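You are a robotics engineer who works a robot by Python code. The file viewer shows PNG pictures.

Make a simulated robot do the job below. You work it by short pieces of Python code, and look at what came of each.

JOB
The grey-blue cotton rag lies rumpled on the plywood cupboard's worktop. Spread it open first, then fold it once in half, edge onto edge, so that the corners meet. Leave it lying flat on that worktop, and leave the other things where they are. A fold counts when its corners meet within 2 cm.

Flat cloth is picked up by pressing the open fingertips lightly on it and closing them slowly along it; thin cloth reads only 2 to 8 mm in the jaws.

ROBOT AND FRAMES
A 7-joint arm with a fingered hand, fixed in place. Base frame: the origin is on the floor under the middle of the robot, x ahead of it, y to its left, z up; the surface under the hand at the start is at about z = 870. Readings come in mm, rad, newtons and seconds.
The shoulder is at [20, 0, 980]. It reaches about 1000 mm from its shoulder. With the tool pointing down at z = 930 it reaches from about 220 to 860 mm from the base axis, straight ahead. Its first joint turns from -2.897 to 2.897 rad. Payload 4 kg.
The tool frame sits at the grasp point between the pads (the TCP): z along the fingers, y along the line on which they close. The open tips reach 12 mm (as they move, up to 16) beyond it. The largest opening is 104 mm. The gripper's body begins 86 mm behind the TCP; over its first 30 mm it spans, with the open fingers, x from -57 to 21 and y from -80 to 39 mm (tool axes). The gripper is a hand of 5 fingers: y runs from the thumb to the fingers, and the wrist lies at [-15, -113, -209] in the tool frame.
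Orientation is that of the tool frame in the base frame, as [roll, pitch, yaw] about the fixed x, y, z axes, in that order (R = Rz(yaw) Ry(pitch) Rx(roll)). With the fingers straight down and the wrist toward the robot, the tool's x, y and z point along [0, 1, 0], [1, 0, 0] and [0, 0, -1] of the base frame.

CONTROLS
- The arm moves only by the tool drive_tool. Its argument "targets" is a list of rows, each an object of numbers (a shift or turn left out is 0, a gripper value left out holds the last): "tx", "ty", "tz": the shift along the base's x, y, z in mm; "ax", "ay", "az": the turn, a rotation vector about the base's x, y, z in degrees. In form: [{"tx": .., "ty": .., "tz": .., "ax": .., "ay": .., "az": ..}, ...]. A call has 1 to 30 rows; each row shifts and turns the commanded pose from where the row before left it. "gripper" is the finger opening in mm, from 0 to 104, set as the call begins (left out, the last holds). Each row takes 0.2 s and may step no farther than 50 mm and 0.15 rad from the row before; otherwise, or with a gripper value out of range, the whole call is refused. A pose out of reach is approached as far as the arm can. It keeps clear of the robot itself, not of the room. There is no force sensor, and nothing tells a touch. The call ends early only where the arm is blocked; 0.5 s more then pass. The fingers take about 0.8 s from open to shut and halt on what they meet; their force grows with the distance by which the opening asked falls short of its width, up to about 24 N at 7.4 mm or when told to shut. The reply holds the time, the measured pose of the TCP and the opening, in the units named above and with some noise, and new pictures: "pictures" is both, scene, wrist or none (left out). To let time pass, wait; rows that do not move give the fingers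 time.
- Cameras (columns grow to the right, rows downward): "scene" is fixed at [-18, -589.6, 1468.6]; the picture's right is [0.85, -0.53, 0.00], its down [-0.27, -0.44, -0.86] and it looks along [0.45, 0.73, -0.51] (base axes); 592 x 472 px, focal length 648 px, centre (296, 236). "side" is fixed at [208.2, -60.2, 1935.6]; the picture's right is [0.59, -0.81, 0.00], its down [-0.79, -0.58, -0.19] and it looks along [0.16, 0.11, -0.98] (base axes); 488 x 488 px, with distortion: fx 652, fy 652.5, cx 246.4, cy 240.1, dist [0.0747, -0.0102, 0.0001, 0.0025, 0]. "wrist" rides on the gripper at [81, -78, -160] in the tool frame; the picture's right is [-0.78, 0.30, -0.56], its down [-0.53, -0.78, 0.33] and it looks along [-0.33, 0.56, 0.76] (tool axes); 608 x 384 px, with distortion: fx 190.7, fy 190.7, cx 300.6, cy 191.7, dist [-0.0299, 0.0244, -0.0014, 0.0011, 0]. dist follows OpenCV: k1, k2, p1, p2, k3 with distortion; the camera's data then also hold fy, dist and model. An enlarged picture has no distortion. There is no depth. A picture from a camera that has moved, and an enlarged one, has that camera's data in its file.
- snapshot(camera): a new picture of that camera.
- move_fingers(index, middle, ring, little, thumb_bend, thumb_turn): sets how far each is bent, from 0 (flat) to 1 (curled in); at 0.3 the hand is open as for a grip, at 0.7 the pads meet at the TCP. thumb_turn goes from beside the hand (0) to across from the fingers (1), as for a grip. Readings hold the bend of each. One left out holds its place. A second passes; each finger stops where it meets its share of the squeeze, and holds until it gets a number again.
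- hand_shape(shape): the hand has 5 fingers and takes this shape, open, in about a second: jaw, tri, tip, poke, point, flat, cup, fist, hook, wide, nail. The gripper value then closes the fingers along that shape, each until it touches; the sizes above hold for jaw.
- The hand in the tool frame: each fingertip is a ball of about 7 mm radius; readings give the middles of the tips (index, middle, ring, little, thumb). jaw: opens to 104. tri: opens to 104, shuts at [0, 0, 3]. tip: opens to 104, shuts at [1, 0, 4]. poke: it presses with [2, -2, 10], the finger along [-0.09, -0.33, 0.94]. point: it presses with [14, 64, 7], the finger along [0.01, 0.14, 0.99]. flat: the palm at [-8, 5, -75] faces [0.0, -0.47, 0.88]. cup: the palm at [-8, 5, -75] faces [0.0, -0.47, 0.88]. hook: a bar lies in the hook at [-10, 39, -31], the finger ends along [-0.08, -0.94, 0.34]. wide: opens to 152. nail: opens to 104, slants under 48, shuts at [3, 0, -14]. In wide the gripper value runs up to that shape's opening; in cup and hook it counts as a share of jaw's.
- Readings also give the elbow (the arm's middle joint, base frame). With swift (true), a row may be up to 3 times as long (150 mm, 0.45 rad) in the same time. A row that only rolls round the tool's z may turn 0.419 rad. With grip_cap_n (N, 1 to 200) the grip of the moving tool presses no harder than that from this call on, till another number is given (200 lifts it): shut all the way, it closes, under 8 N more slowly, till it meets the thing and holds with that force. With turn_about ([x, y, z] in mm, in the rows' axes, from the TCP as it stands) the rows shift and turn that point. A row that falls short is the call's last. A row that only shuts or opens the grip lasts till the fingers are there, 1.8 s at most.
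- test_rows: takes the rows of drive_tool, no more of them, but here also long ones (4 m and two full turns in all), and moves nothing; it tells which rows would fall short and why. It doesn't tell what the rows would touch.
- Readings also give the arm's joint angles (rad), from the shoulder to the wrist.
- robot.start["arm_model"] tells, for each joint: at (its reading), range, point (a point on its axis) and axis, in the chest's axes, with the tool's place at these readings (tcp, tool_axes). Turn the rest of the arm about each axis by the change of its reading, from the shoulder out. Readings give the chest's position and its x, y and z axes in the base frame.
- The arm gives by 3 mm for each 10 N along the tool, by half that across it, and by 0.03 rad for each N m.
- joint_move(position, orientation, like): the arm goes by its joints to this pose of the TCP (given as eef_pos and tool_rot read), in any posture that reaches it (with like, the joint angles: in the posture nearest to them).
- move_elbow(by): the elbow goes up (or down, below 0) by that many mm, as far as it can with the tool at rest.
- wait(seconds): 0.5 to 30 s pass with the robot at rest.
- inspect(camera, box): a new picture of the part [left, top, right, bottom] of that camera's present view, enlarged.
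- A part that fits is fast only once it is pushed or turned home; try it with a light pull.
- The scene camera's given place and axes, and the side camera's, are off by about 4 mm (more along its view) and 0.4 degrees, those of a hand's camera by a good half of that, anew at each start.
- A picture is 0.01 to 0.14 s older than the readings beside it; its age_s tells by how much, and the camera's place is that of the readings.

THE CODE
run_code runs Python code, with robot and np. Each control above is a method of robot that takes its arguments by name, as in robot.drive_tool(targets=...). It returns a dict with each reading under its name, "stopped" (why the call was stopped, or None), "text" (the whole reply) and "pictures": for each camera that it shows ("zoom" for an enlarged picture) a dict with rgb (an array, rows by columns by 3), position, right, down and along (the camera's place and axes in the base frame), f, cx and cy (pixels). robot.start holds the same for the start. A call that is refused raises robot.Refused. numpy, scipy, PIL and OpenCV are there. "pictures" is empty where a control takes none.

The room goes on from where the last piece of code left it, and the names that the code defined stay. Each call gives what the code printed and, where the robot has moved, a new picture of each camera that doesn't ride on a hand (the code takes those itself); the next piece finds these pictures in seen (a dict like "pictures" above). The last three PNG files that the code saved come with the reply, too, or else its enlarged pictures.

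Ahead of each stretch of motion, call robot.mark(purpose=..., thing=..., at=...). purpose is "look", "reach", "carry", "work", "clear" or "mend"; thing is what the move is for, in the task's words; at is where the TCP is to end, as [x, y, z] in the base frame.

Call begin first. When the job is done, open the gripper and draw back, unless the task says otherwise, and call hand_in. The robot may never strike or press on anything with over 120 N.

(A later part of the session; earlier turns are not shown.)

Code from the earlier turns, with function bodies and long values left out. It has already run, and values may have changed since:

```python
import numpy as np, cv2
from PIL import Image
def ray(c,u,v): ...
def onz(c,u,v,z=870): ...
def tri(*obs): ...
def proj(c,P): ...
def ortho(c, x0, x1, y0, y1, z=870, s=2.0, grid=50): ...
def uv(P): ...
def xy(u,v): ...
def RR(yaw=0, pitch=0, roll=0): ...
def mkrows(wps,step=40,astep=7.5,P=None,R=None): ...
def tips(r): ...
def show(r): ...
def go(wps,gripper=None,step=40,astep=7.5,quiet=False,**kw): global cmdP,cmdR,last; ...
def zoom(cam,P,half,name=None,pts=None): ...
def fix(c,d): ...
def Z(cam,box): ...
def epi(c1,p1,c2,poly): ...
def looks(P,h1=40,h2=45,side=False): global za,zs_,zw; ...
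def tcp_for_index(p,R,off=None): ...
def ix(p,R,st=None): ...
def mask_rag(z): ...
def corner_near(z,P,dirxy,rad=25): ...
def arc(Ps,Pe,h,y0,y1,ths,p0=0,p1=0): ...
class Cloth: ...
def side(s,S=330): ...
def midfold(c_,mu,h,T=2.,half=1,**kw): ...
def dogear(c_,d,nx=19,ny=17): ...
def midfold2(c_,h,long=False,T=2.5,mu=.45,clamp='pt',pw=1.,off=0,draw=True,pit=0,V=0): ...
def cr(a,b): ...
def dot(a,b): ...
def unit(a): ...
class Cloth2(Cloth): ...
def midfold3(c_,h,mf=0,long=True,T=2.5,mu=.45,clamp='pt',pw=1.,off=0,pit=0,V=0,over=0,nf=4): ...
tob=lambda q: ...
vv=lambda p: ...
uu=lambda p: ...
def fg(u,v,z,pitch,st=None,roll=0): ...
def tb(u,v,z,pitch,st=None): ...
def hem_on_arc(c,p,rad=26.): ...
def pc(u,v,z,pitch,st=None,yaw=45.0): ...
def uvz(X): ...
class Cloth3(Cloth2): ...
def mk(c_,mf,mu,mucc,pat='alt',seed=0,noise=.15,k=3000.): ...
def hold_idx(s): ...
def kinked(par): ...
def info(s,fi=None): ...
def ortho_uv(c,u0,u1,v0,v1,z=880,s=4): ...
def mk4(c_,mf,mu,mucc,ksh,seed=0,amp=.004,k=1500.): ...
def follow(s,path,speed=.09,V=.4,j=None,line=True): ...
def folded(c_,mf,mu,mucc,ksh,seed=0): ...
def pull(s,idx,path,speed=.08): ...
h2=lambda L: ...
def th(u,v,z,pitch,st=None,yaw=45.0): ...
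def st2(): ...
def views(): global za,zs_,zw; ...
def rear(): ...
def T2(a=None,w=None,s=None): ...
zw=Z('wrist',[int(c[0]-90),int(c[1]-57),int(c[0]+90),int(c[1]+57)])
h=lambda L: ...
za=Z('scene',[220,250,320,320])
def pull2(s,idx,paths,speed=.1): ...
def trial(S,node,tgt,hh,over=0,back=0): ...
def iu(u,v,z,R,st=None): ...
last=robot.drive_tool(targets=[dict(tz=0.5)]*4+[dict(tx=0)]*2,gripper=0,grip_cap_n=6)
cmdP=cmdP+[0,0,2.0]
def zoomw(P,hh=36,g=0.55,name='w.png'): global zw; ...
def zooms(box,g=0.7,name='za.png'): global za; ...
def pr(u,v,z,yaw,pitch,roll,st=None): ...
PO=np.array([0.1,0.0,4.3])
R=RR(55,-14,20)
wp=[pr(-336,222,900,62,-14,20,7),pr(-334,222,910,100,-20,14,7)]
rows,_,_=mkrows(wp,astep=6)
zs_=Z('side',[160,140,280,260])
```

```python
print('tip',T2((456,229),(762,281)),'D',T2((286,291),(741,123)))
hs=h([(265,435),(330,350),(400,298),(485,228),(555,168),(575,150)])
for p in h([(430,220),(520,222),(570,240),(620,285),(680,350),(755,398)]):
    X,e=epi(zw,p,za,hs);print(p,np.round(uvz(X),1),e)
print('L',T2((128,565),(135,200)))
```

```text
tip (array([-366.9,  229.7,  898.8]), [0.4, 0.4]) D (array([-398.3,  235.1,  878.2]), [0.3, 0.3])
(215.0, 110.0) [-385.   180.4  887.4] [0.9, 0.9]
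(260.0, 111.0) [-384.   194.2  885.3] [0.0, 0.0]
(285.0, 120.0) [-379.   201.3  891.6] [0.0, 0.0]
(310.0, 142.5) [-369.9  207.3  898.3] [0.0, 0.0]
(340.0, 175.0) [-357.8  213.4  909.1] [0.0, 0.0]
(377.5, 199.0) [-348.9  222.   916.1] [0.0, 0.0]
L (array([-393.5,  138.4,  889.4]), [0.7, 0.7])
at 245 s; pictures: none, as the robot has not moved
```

```python
wp=[pr(-340,224,897,104,-16,14,6),pr(-339,223,886,106,-10,12,5)]
robot.mark(purpose='work',thing='rag',at=wp[-1][0].round().tolist())
go(wp,quiet=True,astep=6);st2();print(last['joint angles'])
zoomw(np.r_[xy(-355,205),885],55,0.9);zooms([215,235,335,325],0.9)
```

```text
index [-344.6  227.2  883.6] thumb [-333.   222.3  885.8] bend [0.66, 1.0, 1.0, 1.0, 0.7, 1.0] tool [0.7, 6.1, 5.0] [-0.5, -6.6, 4.7] w 0.0 t 246.5
[-0.328, 0.49, -0.117, 1.662, -2.594, -1.258, 1.358]
at 248 s; pictures: scene, side, w.png, za.png
```

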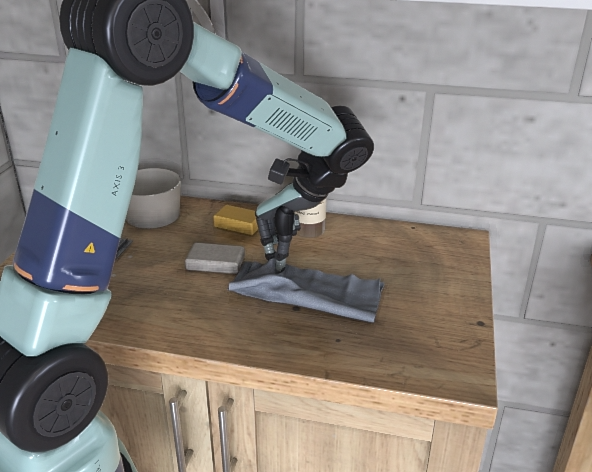

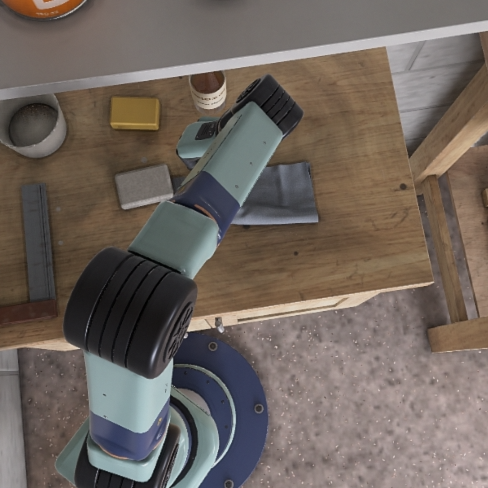

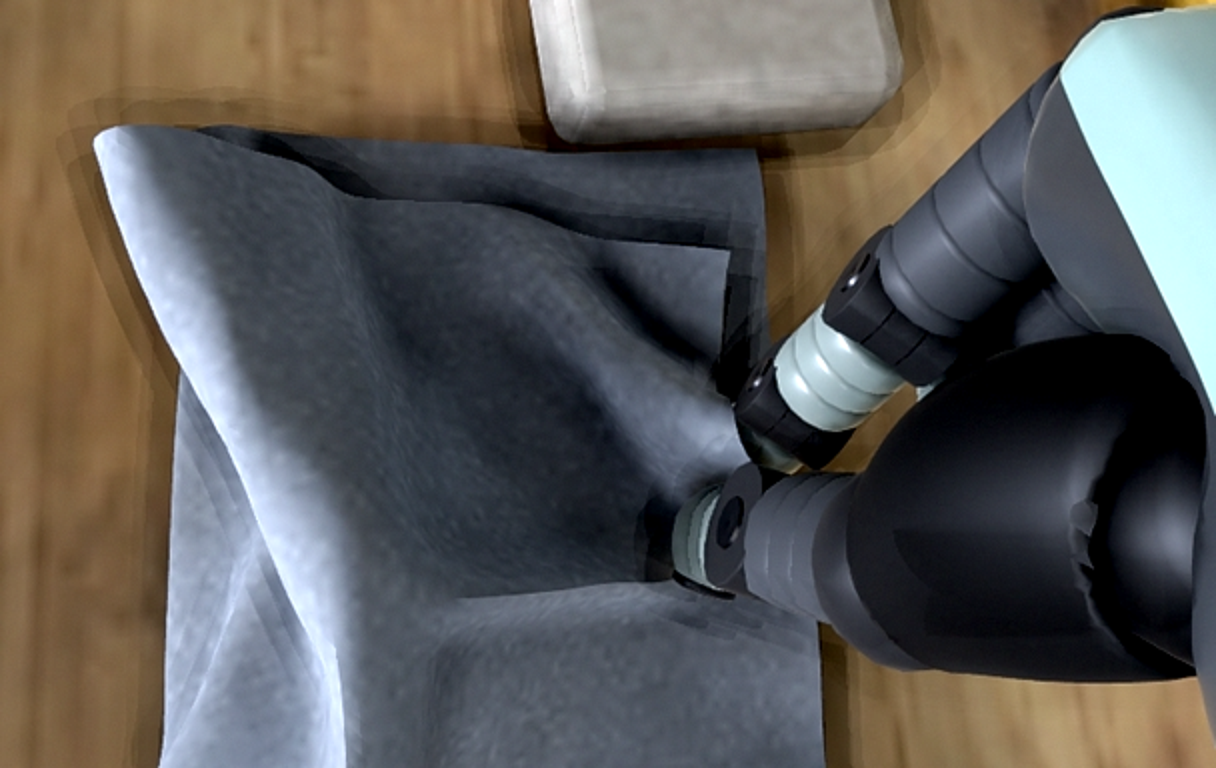

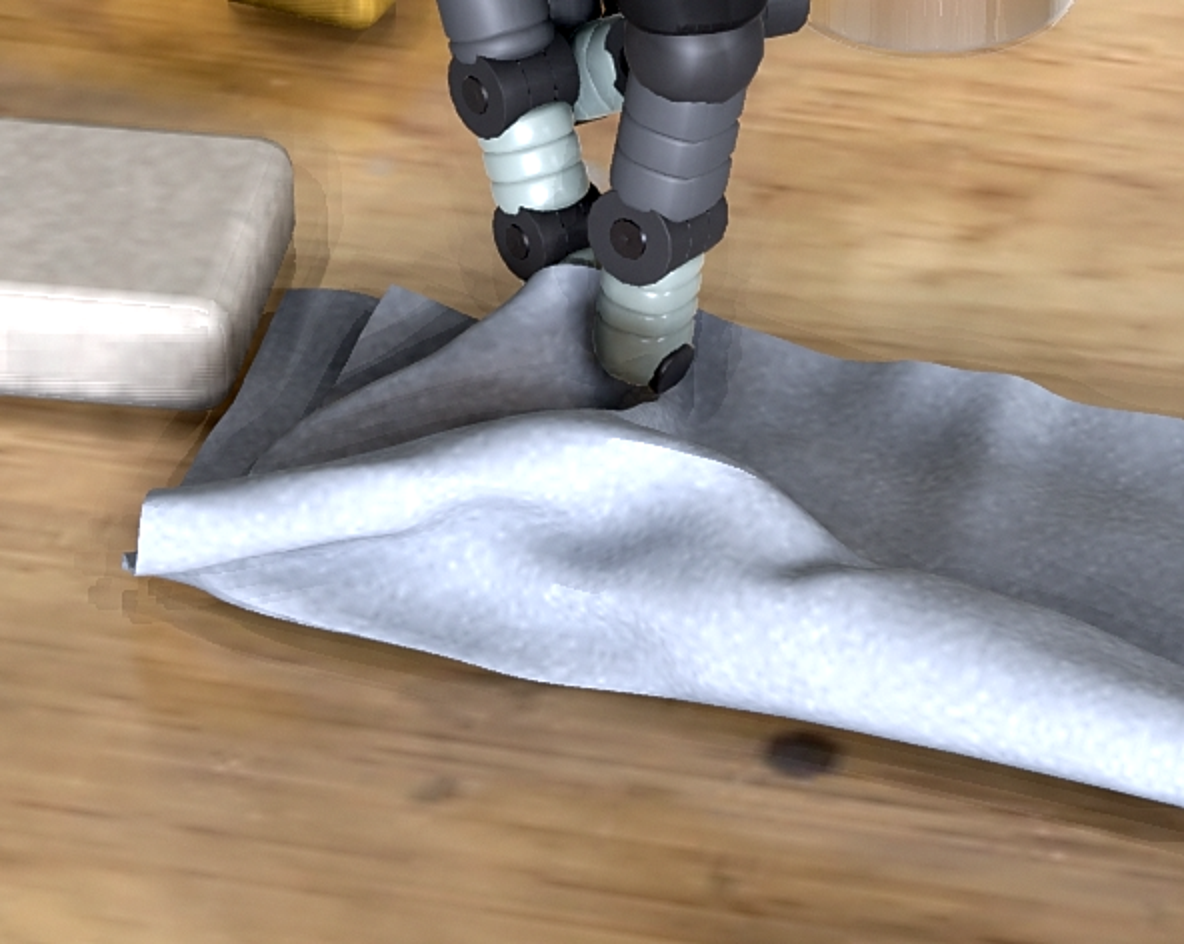

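```python
print('tip',T2((392,285),(729,251)))
wp=[(cmdP,None),pr(-338,227,886,106,-10,12),pr(-337,236,888,106,-10,10,5),pr(-336,238,900,110,-8,6,7),pr(-335,232,915,120,-3,0,10)]
robot.mark(purpose='clear',thing='rag',at=wp[-1][0].round().tolist())
go(wp,gripper=13,grip_cap_n=15,quiet=True,astep=6);st2();print(last['joint angles'])
zoomw(np.r_[xy(-340,200),885],65,0.9);zooms([215,235,395,345],0.9)
```

```text
tip (array([-374.6,  222.1,  891.1]), [0.8, 0.8])
index [-349.1  235.7  914.4] thumb [-320.4  229.2  917.1] bend [0.64, 0.93, 0.95, 0.96, 0.65, 1.0] tool [0.3, 14.0, 4.4] [-0.6, -15.5, 3.2] w 13.5 t 250.7
[-0.243, 0.435, -0.056, 1.663, -2.539, -1.314, 1.004]
at 251 s; pictures: scene, side, w.png, za.png
```

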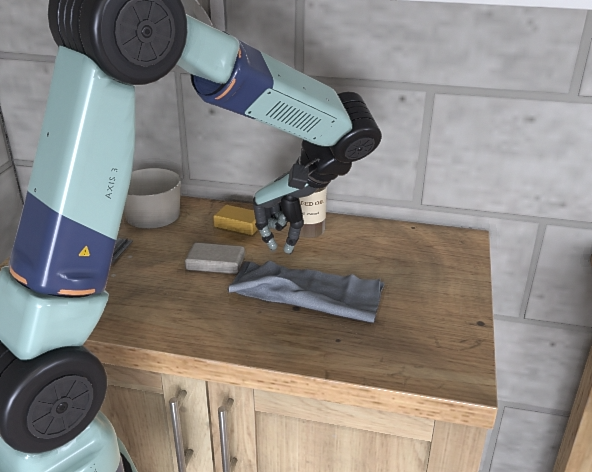

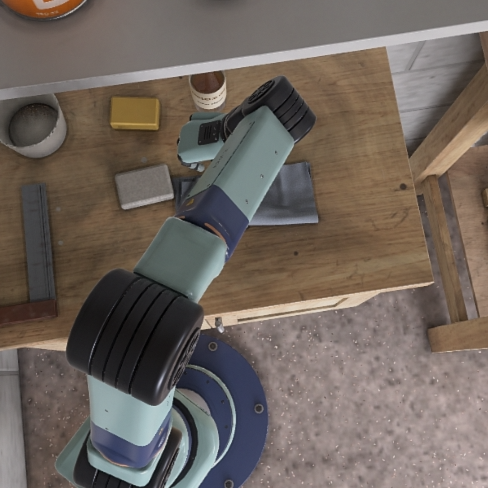

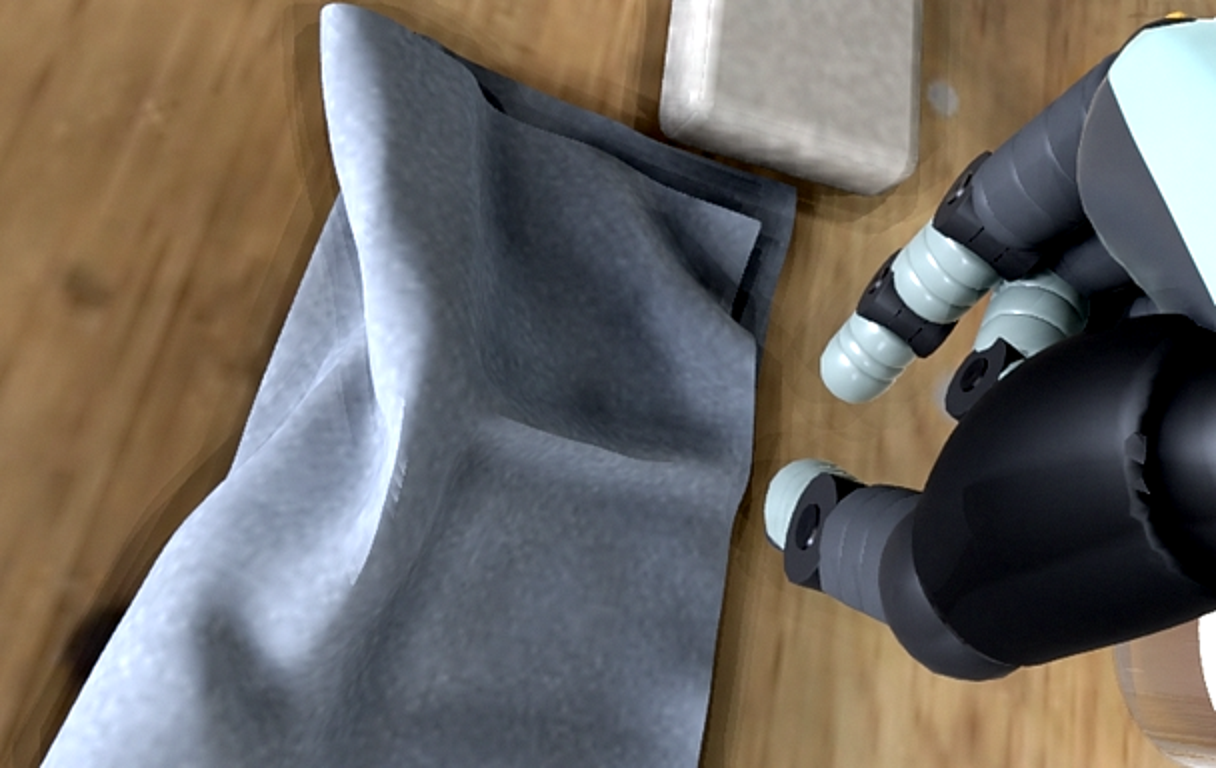

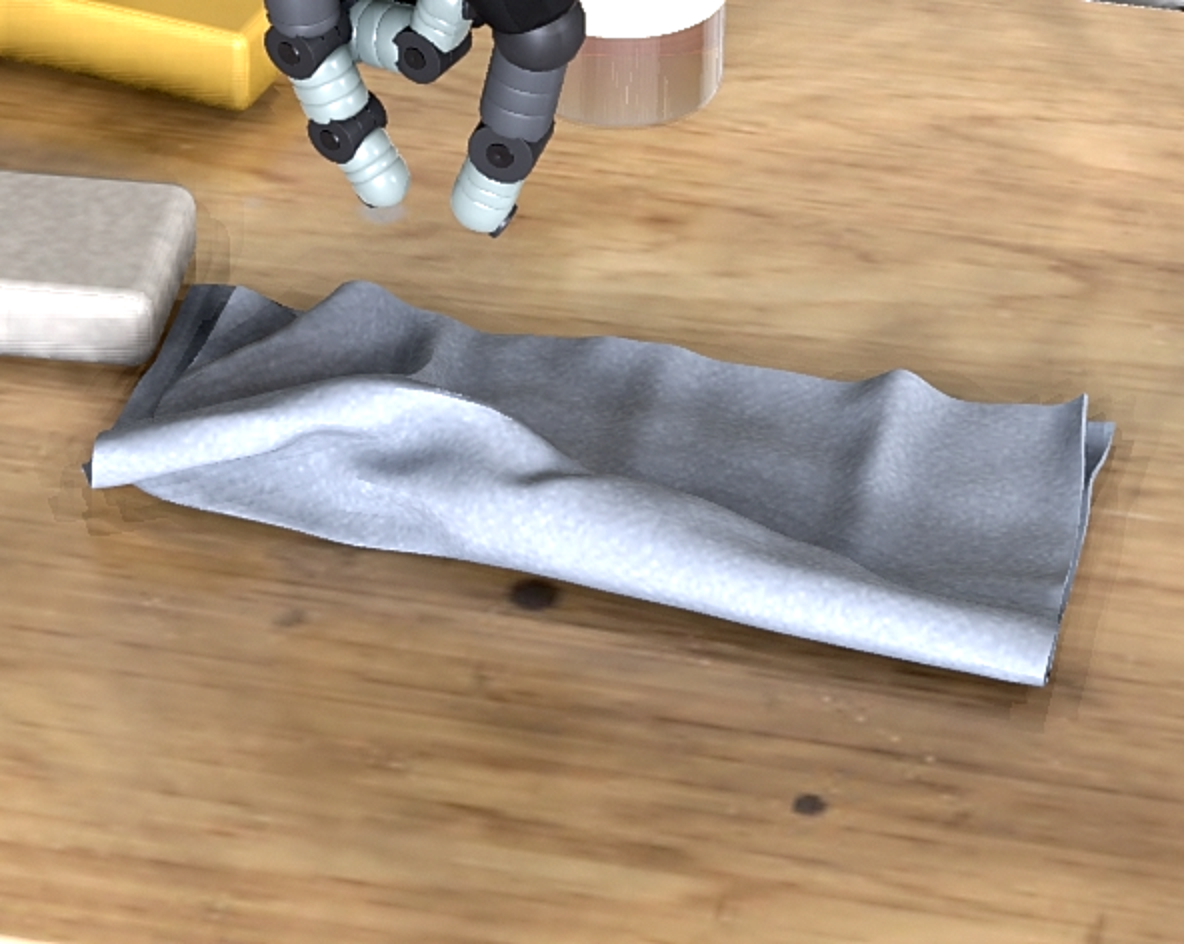

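```python
C_,e=T2((236,287),(761,222));D_,e2=T2((191,285),(795,186));print('C',C_,e,'D',D_,e2,np.linalg.norm(C_-D_))
print('L',T2((93,487),(322,12)))
hs=h([(100,433),(170,418),(250,400),(330,380),(390,375),(450,393),(510,418),(570,462),(620,477)])
for p in h([(345,8),(375,90),(400,200),(425,300),(435,400),(420,490),(380,580),(330,680)]):
    X,e=epi(zw,p,za,hs);print(p,np.round(uvz(X),1),e)
print('ridge',T2((357,281),(755,340)))
for p in [(135,485),(170,502),(260,522),(360,546),(450,556),(600,590),(800,634),(1045,686)]: print(p,np.round(uvz(onz(za,p[0]/2,p[1]/2,874)),1))
zs_=Z('side',[165,145,335,255]);Image.fromarray((255*(zs_['rgb']/255.)**0.7).astype(np.uint8)).resize((976,976),Image.BICUBIC).save('zb.png')
```

```text
C [-380.9  222.1  888. ] [1.3, 1.3] D [-396.2  232.3  879.5] [1.5, 1.5] 20.25783798928209
L (array([-389.2,  134. ,  887.6]), [0.2, 0.2])
(172.5, 4.0) [-383.   137.1  903.1] [0.0, 0.0]
(187.5, 45.0) [-371.   145.4  903.3] [0.0, 0.0]
(200.0, 100.0) [-353.5  153.9  905.8] [0.0, 0.0]
(212.5, 150.0) [-338.6  161.4  908. ] [0.0, 0.0]
(217.5, 200.0) [-324.5  167.1  907.1] [0.0, 0.0]
(210.0, 245.0) [-312.   169.3  903. ] [0.0, 0.0]
(190.0, 290.0) [-299.1  167.9  899.8] [0.0, 0.0]
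(165.0, 340.0) [-285.2  166.5  891.9] [0.0, 0.0]
ridge (array([-351.3,  221.6,  895.7]), [0.8, 0.8])
(135, 485) [-386.9  155.1  874. ]
(170, 502) [-376.7  150.5  874. ]
(260, 522) [-353.7  148.   874. ]
(360, 546) [-328.3  144.6  874. ]
(450, 556) [-306.9  145.9  874. ]
(600, 590) [-270.1  141.6  874. ]
(800, 634) [-222.4  136.5  874. ]
(1045, 686) [-165.9  131.1  874. ]
at 251 s; pictures: zb.png
```

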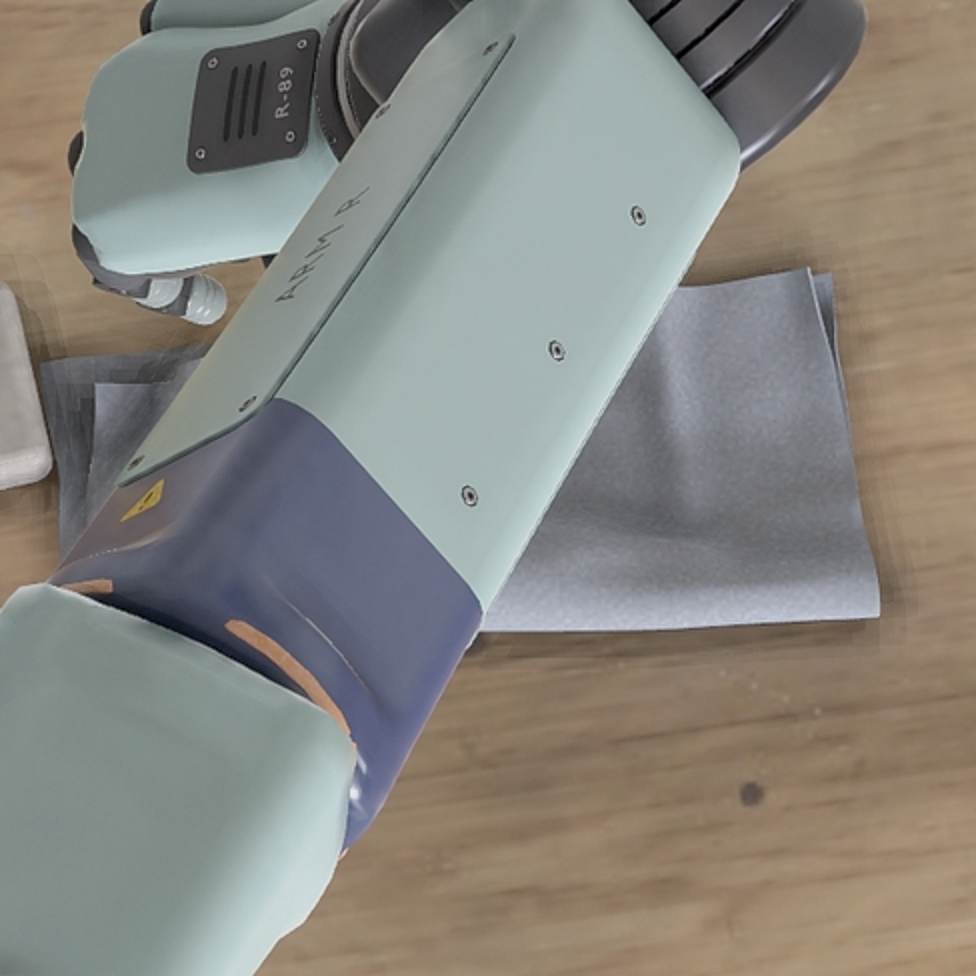

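```python
robot.mark(purpose='reach',thing='rag',at=np.r_[xy(-342,207),883].round().tolist())
last=robot.move_fingers(index=0.50,thumb_bend=0.55);st2()
def two(pi,zt,yaw,st=None,roll=0):
    # index centre at pi=(u,v,z), thumb centre at height zt
    a,b=np.array(last['fingertips'][0]),np.array(last['fingertips'][4])
    from scipy.optimize import brentq
    p=brentq(lambda p:(RR(yaw,p,roll)@(b-a))[2]-(zt-pi[2]),-40,40);R=RR(yaw,p,roll)
    P=np.r_[xy(*pi[:2]),pi[2]]-R@a
    return (P,R,st) if st else (P,R)
wp=[two((-371,216,903),904,116,15),two((-372,215,884),885,116,7)]
print(np.round(uvz(wp[-1][0]+wp[-1][1]@np.array(last['fingertips'][4])),1))
go(wp,quiet=True);st2()
zoomw(np.r_[xy(-345,200),885],55,0.9);zooms([215,235,335,325],0.9)
```

```text
index [-367.6  234.6  913.7] thumb [-309.3  227.4  918.2] bend [0.51, 0.93, 0.95, 0.96, 0.56, 1.0] tool [6.0, 31.6, 4.2] [-1.7, -26.8, 2.7] w 44.8 t 252.1
[-314.1  203.9  885. ]
index [-372.2  217.4  883.1] thumb [-313.4  206.1  884.3] bend [0.5, 0.93, 0.95, 0.96, 0.56, 1.0] tool [5.9, 32.6, 4.4] [-1.7, -26.8, 2.7] w 45.2 t 253.6
at 254 s; pictures: scene, side, w.png, za.png
```

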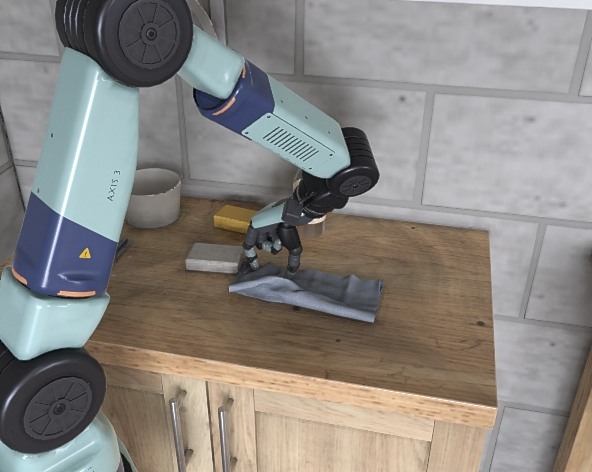

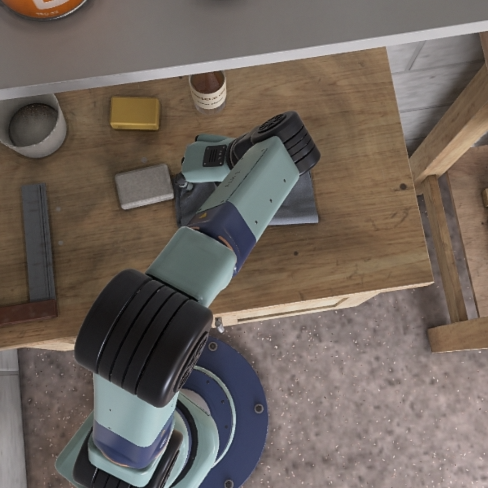

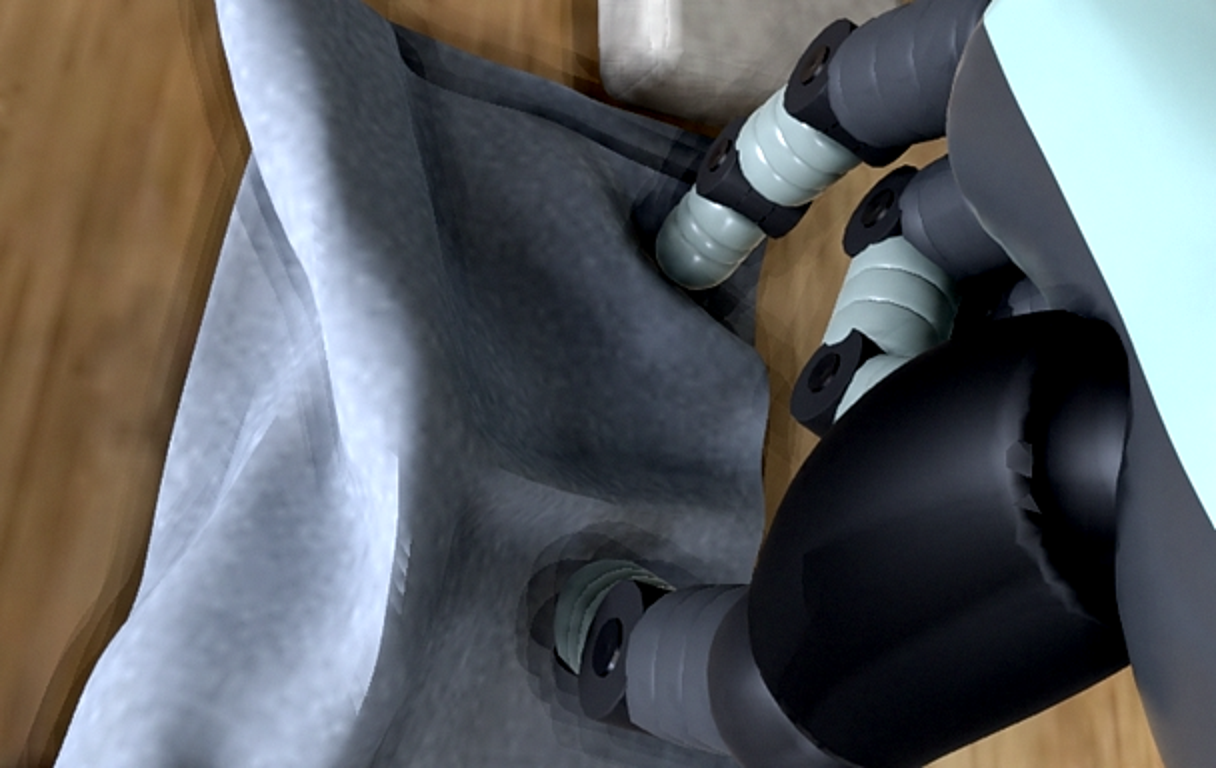

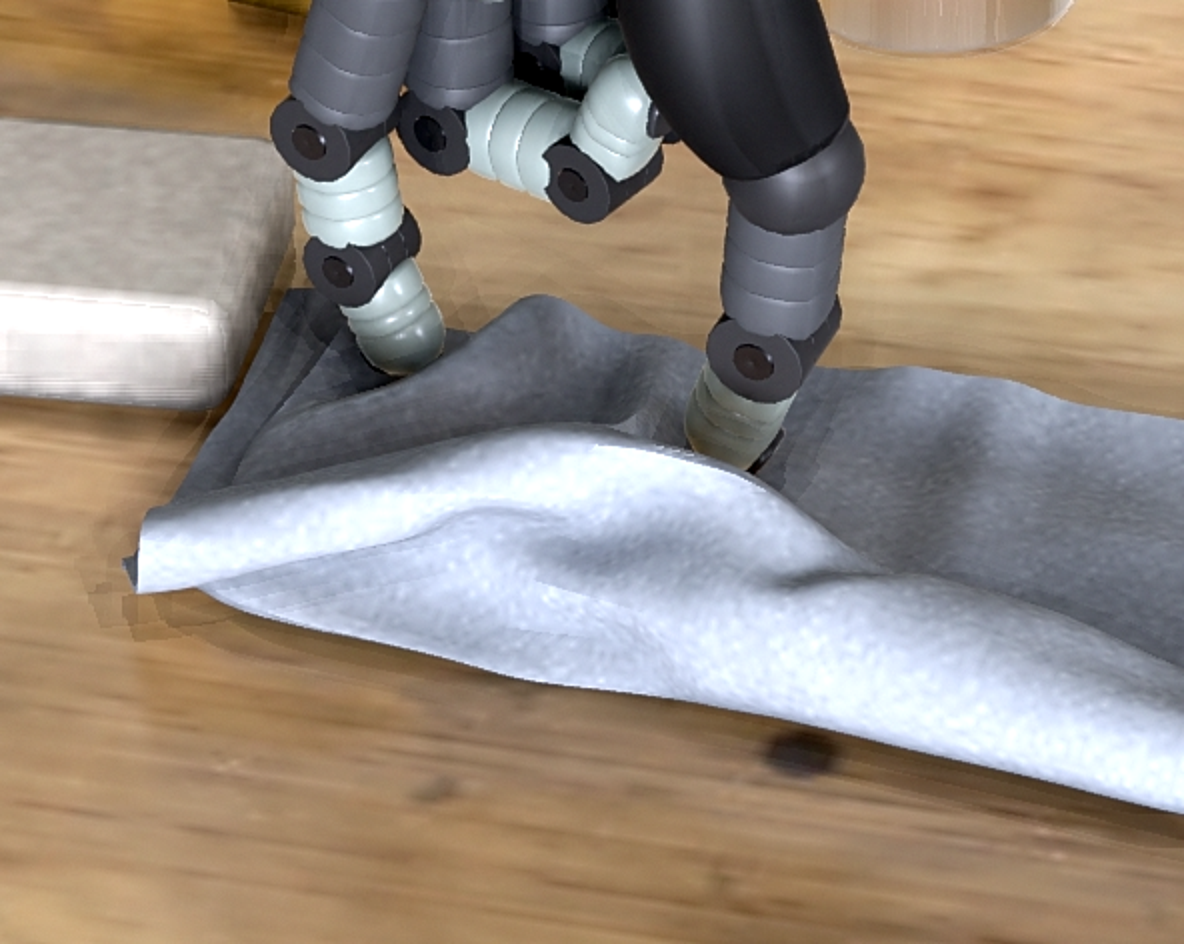

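```python
wp=[two((-372,214,879.0),879.0,116,5)]
robot.mark(purpose='work',thing='rag',at=wp[-1][0].round().tolist())
go(wp,quiet=True);st2()
last=robot.move_fingers(index=0.385);st2()
zoomw(np.r_[xy(-345,200),885],55,0.9);zooms([215,235,335,325],0.9)
```

```text
index [-371.4  216.3  880.1] thumb [-312.6  204.9  880.2] bend [0.5, 0.93, 0.95, 0.96, 0.56, 1.0] tool [5.9, 32.6, 4.4] [-1.7, -26.8, 2.7] w 44.3 t 254.3
index [-386.3  220.5  881.7] thumb [-312.7  204.8  880.1] bend [0.38, 0.93, 0.95, 0.96, 0.5, 1.0] tool [6.3, 48.0, 3.3] [-1.7, -26.8, 2.7] w 60.7 t 255.3
at 255 s; pictures: scene, side, w.png, za.png
```

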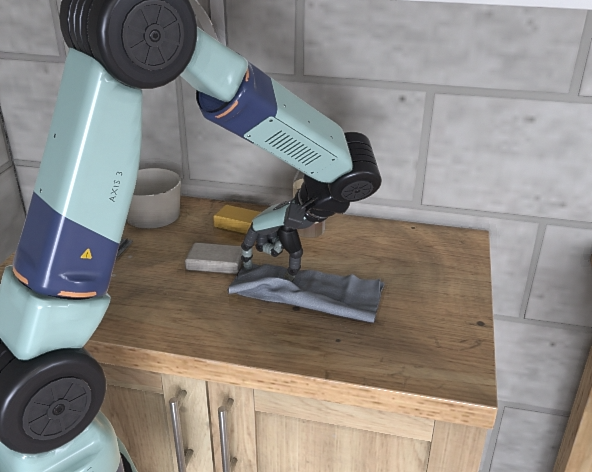

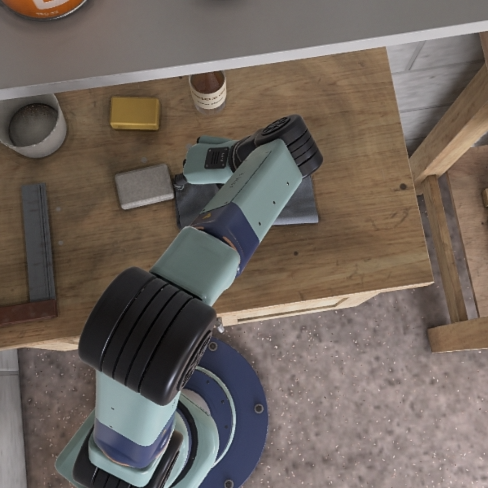

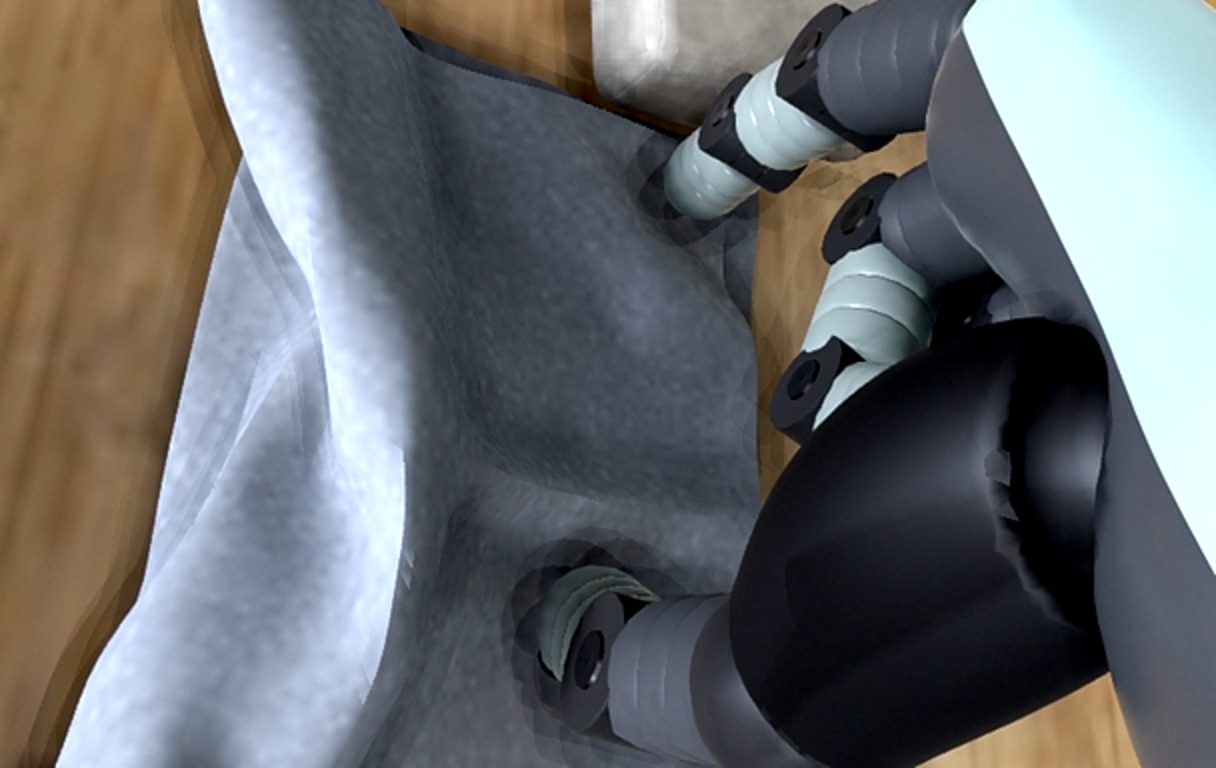

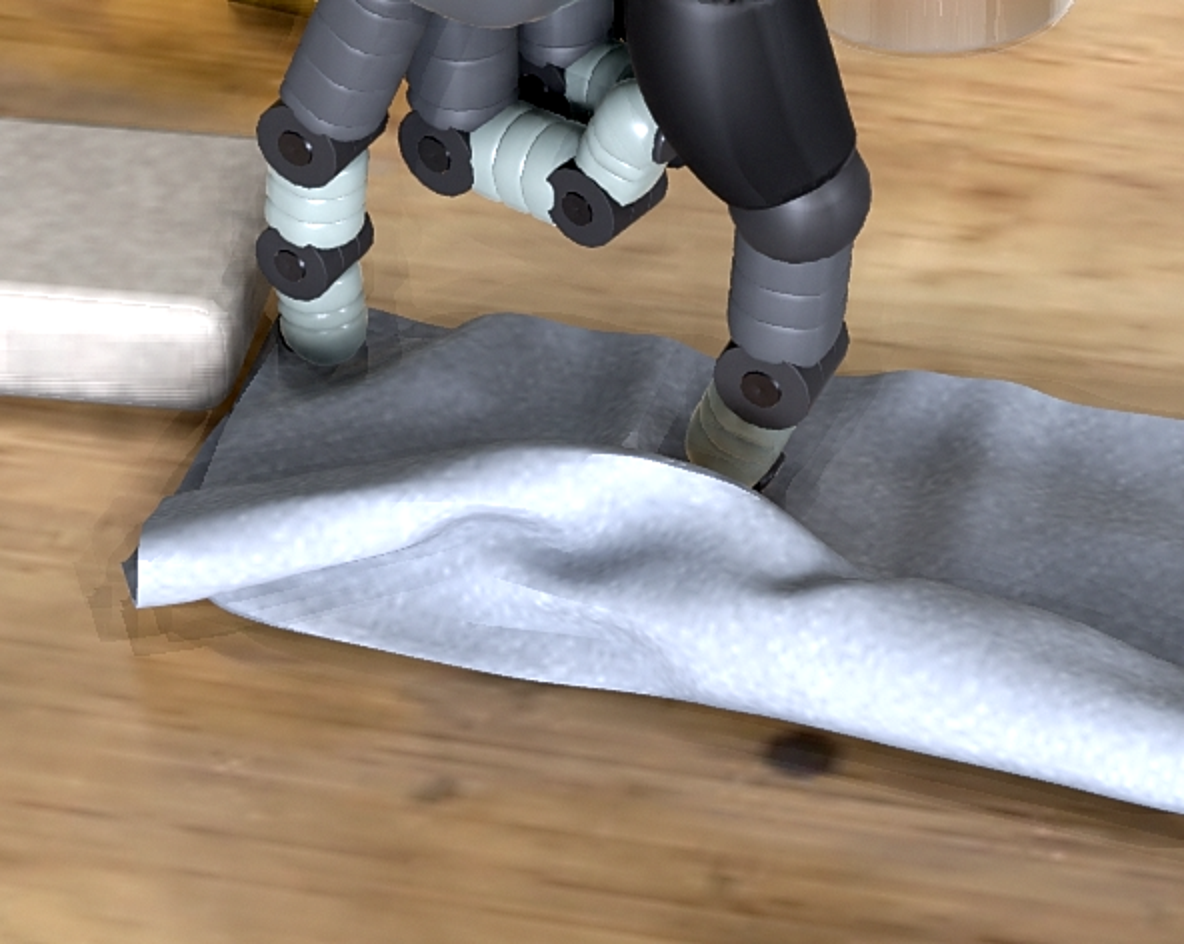

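```python
PO=np.array([0.1,0.0,4.3])
p0=cmdP.copy()
wp=[(p0+[0,0,10],None,6),pr(-342,208,908,100,2,0,12),pr(-338,202,908,45,2,0,12)]
robot.mark(purpose='reach',thing='rag',at=wp[-1][0].round().tolist())
go(wp,quiet=True);st2()
zoomw(np.r_[xy(-345,190),885],60,0.9,'w0.png')
last=robot.move_fingers(index=0.59,middle=0.59,ring=0.59,little=0.59,thumb_bend=0.68);st2();print(last['fingertips'])
zoomw(np.r_[xy(-345,190),885],60,0.9);zooms([215,235,395,345],0.9)
```

```text
index [-343.1  251.7  911.1] thumb [-334.2  177.   908.9] bend [0.38, 0.93, 0.95, 0.96, 0.49, 1.0] tool [6.3, 48.0, 3.3] [-1.7, -26.8, 2.7] w 60.8 t 258.4
index [-341.9  225.2  910.5] thumb [-337.   193.3  909.3] bend [0.59, 0.81, 0.84, 0.86, 0.67, 1.0] tool [5.4, 21.7, 2.9] [1.0, -10.3, 2.8] w 16.7 t 259.8
[[5.4, 21.7, 2.9], [-9.9, 4.4, -27.7], [-25.7, -1.9, -35.3], [-38.5, -3.7, -45.9], [1.0, -10.3, 2.8]]
at 260 s; pictures: scene, side, w0.png, w.png, za.png
```

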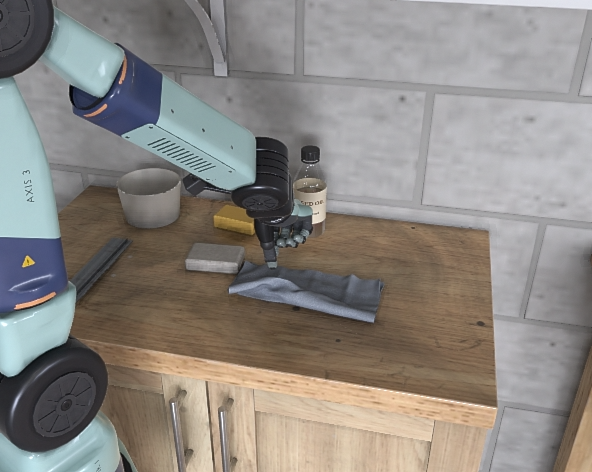

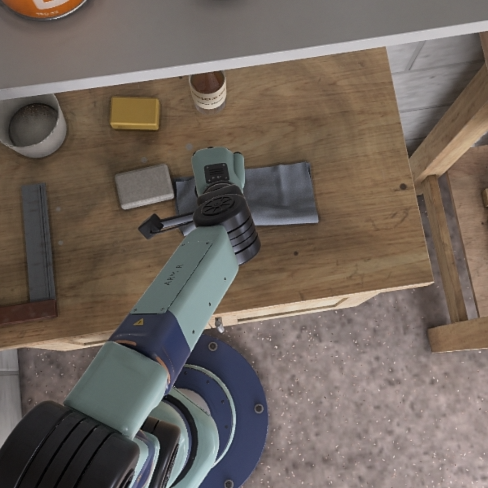

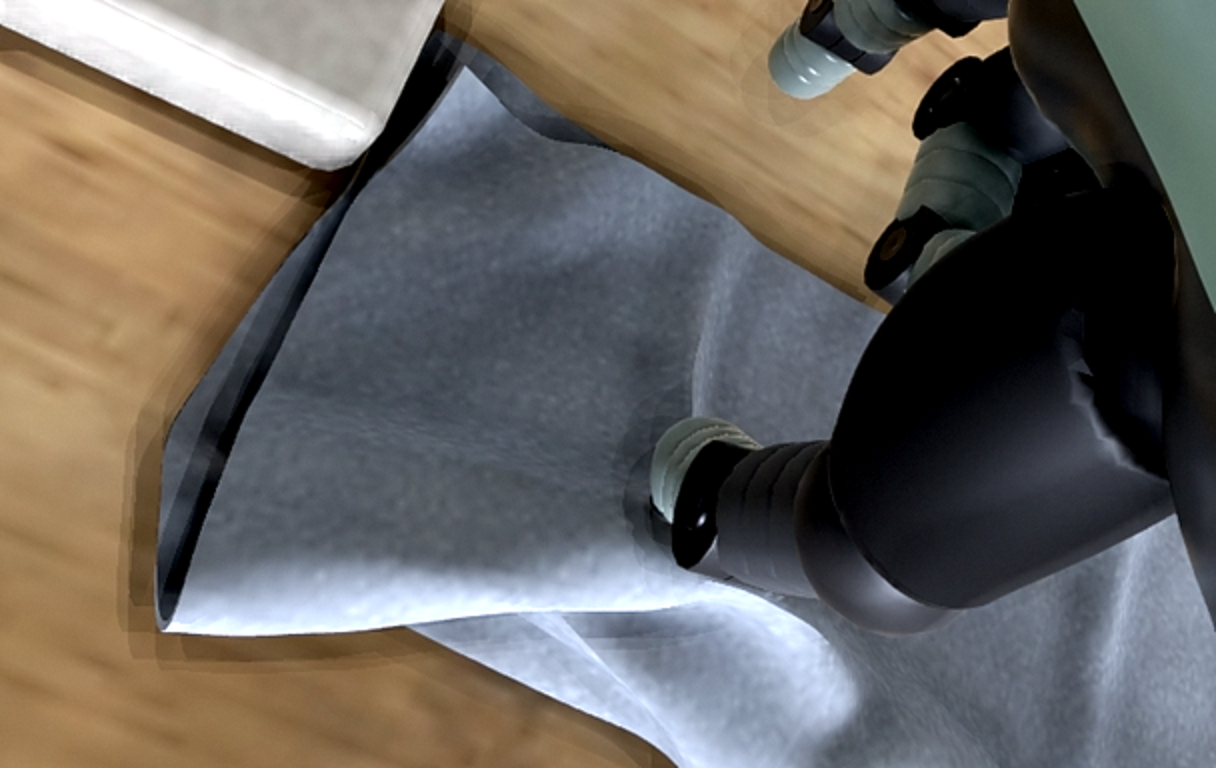

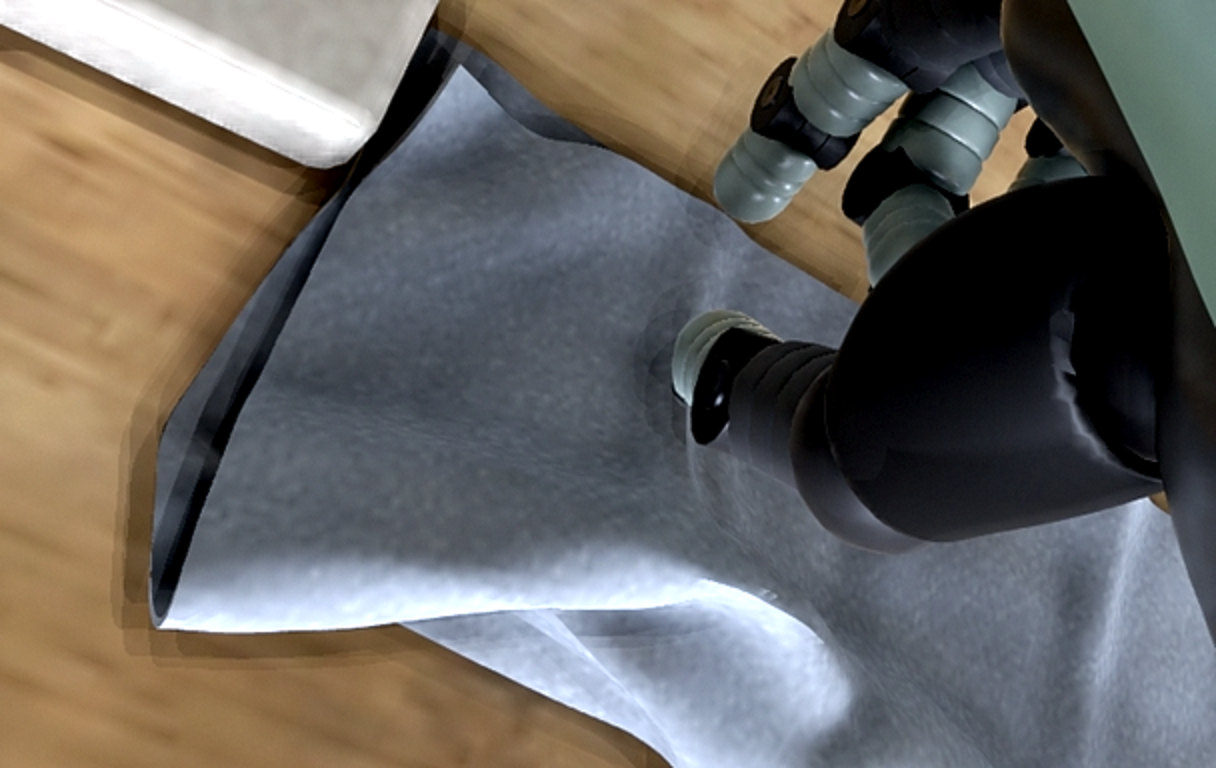

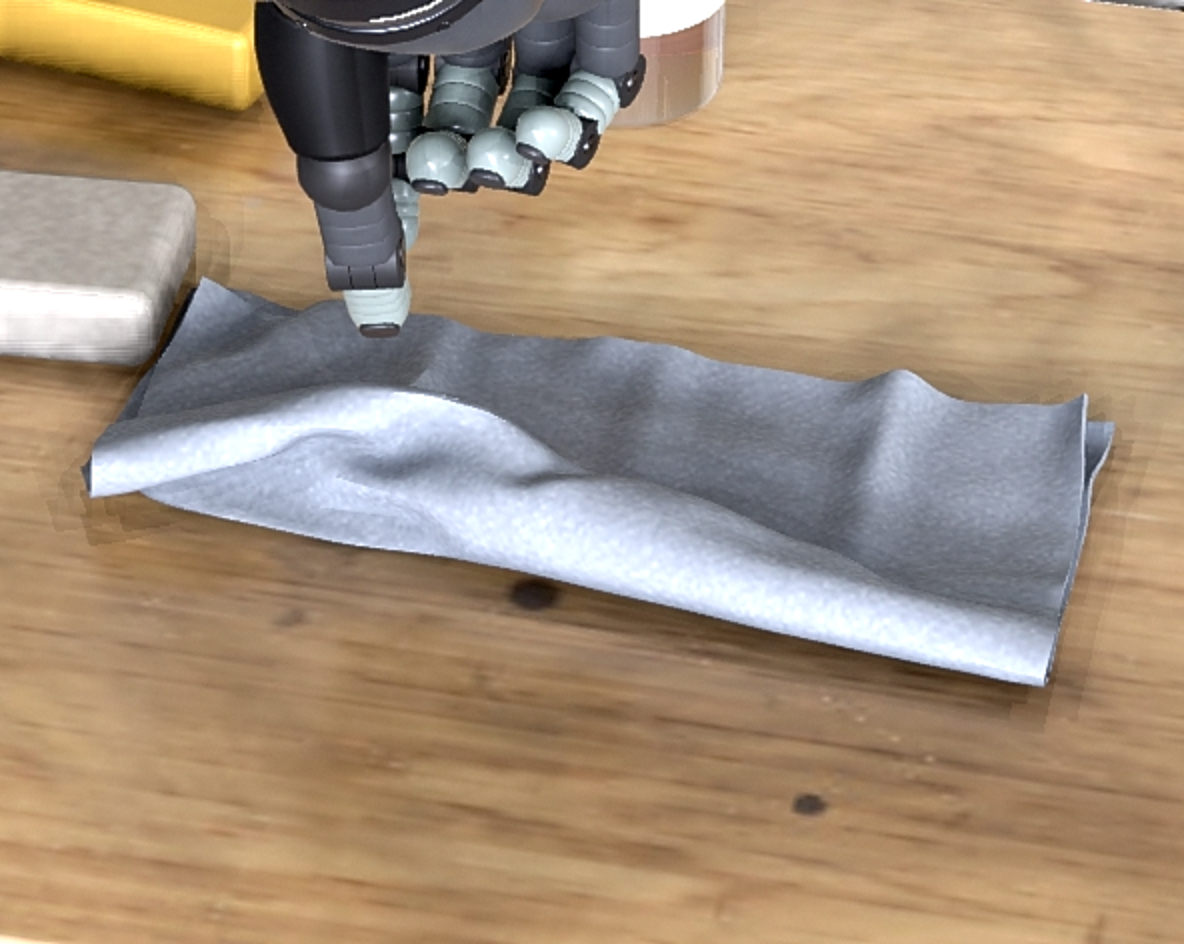

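```python
print('C',T2((203,278),(461,64)),'D',np.round(uvz(onz(zw,437/2,28/2,877)),1))
wp=[two((-338,218,898),900,45,3)]
go(wp,quiet=True,grip_cap_n=24);st2();print(last['fingertips']);print([np.round(uvz(t),1).tolist() for t in tips(last)])
```

```text
C (array([-392.3,  225.2,  887.3]), [0.7, 0.7]) D [-398.5  234.3  877. ]
index [-336.9  219.7  897.4] thumb [-331.9  188.4  900.4] bend [0.59, 0.71, 0.72, 0.75, 0.67, 1.0] tool [5.4, 21.7, 2.9] [0.9, -9.8, 1.8] w 16.7 t 261.5
[[5.4, 21.7, 2.9], [-11.2, 11.7, -6.3], [-27.3, 10.1, -11.8], [-39.3, 4.4, -26.8], [0.9, -9.8, 1.8]]
[[-336.9, 219.7, 897.4], [-320.1, 210.5, 907.2], [-304.0, 209.5, 912.7], [-291.9, 204.9, 928.0], [-331.9, 188.4, 900.4]]
at 261 s; pictures: scene, side
```

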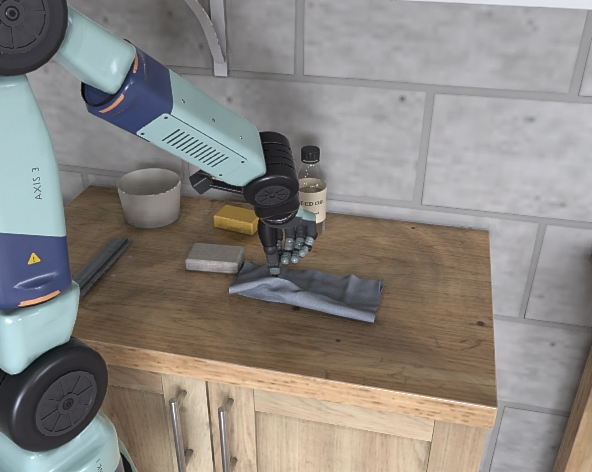

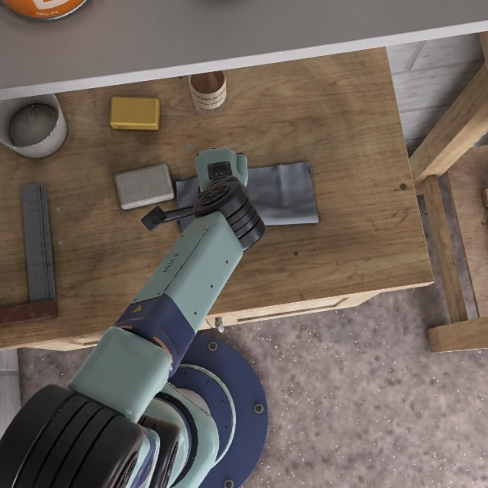

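```python
last=robot.move_fingers(middle=0.59,ring=0.59,little=0.59);st2();print(last['fingertips']);print([np.round(uvz(t),1).tolist() for t in tips(last)])
```

```text
index [-336.9  219.7  897.4] thumb [-331.1  188.   898.4] bend [0.59, 0.58, 0.59, 0.65, 0.67, 1.0] tool [5.4, 21.7, 2.9] [0.1, -10.1, 3.8] w 16.8 t 262.9
[[5.4, 21.7, 2.9], [-10.7, 22.0, 4.7], [-27.4, 21.9, -0.5], [-40.4, 17.3, -14.6], [0.1, -10.1, 3.8]]
[[-336.9, 219.7, 897.4], [-320.8, 220.2, 895.6], [-304.1, 220.6, 900.7], [-291.0, 217.1, 915.0], [-331.1, 188.0, 898.4]]
at 263 s; pictures: scene, side
```

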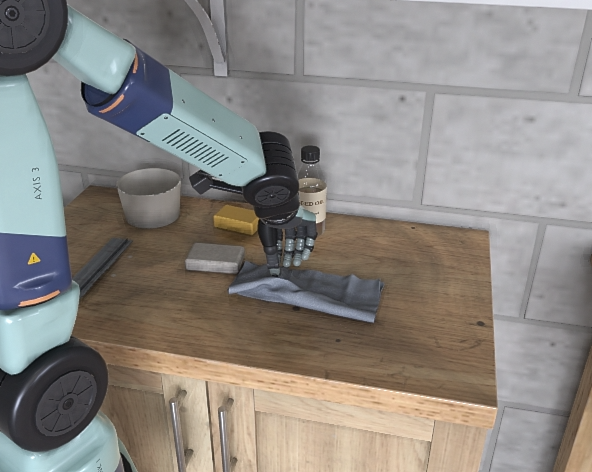

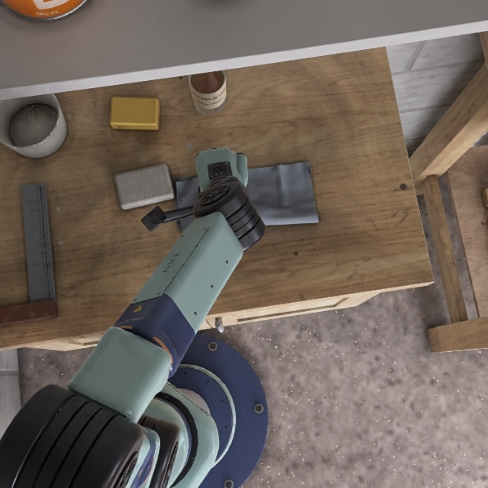

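```python
R_=RR(45,-1.5,-5)
wp=[iu(-337,218,886,R_,8),iu(-337,217,878.3,R_,4)]
robot.mark(purpose='work',thing='rag',at=wp[-1][0].round().tolist())
go(wp,quiet=True);st2();print([np.round(uvz(t),1).tolist() for t in tips(last)])
zooms([215,235,395,345],0.9,'z0.png')
last=robot.move_fingers(thumb_bend=0.28);st2();print([np.round(uvz(t),1).tolist() for t in tips(last)])
zoomw(np.r_[xy(-335,170),885],65,0.9);zooms([215,235,395,345],0.9)
```

```text
index [-334.8  219.8  881. ] thumb [-329.1  188.   881.1] bend [0.59, 0.59, 0.59, 0.59, 0.67, 1.0] tool [5.4, 21.7, 2.9] [0.1, -10.1, 3.8] w 16.9 t 264.2
[[-334.8, 219.8, 881.0], [-318.6, 220.2, 880.6], [-302.4, 220.4, 887.2], [-289.5, 223.1, 900.5], [-329.1, 188.0, 881.1]]
index [-335.5  217.2  879.9] thumb [-321.4  144.8  882.7] bend [0.6, 0.59, 0.59, 0.59, 0.35, 1.0] tool [6.4, 19.4, 3.8] [-7.0, -53.2, 3.2] w 59.2 t 265.0
[[-335.5, 217.2, 879.9], [-318.4, 220.0, 880.4], [-302.2, 220.2, 887.0], [-289.2, 222.9, 900.3], [-321.4, 144.8, 882.7]]
at 265 s; pictures: scene, side, z0.png, w.png, za.png
```

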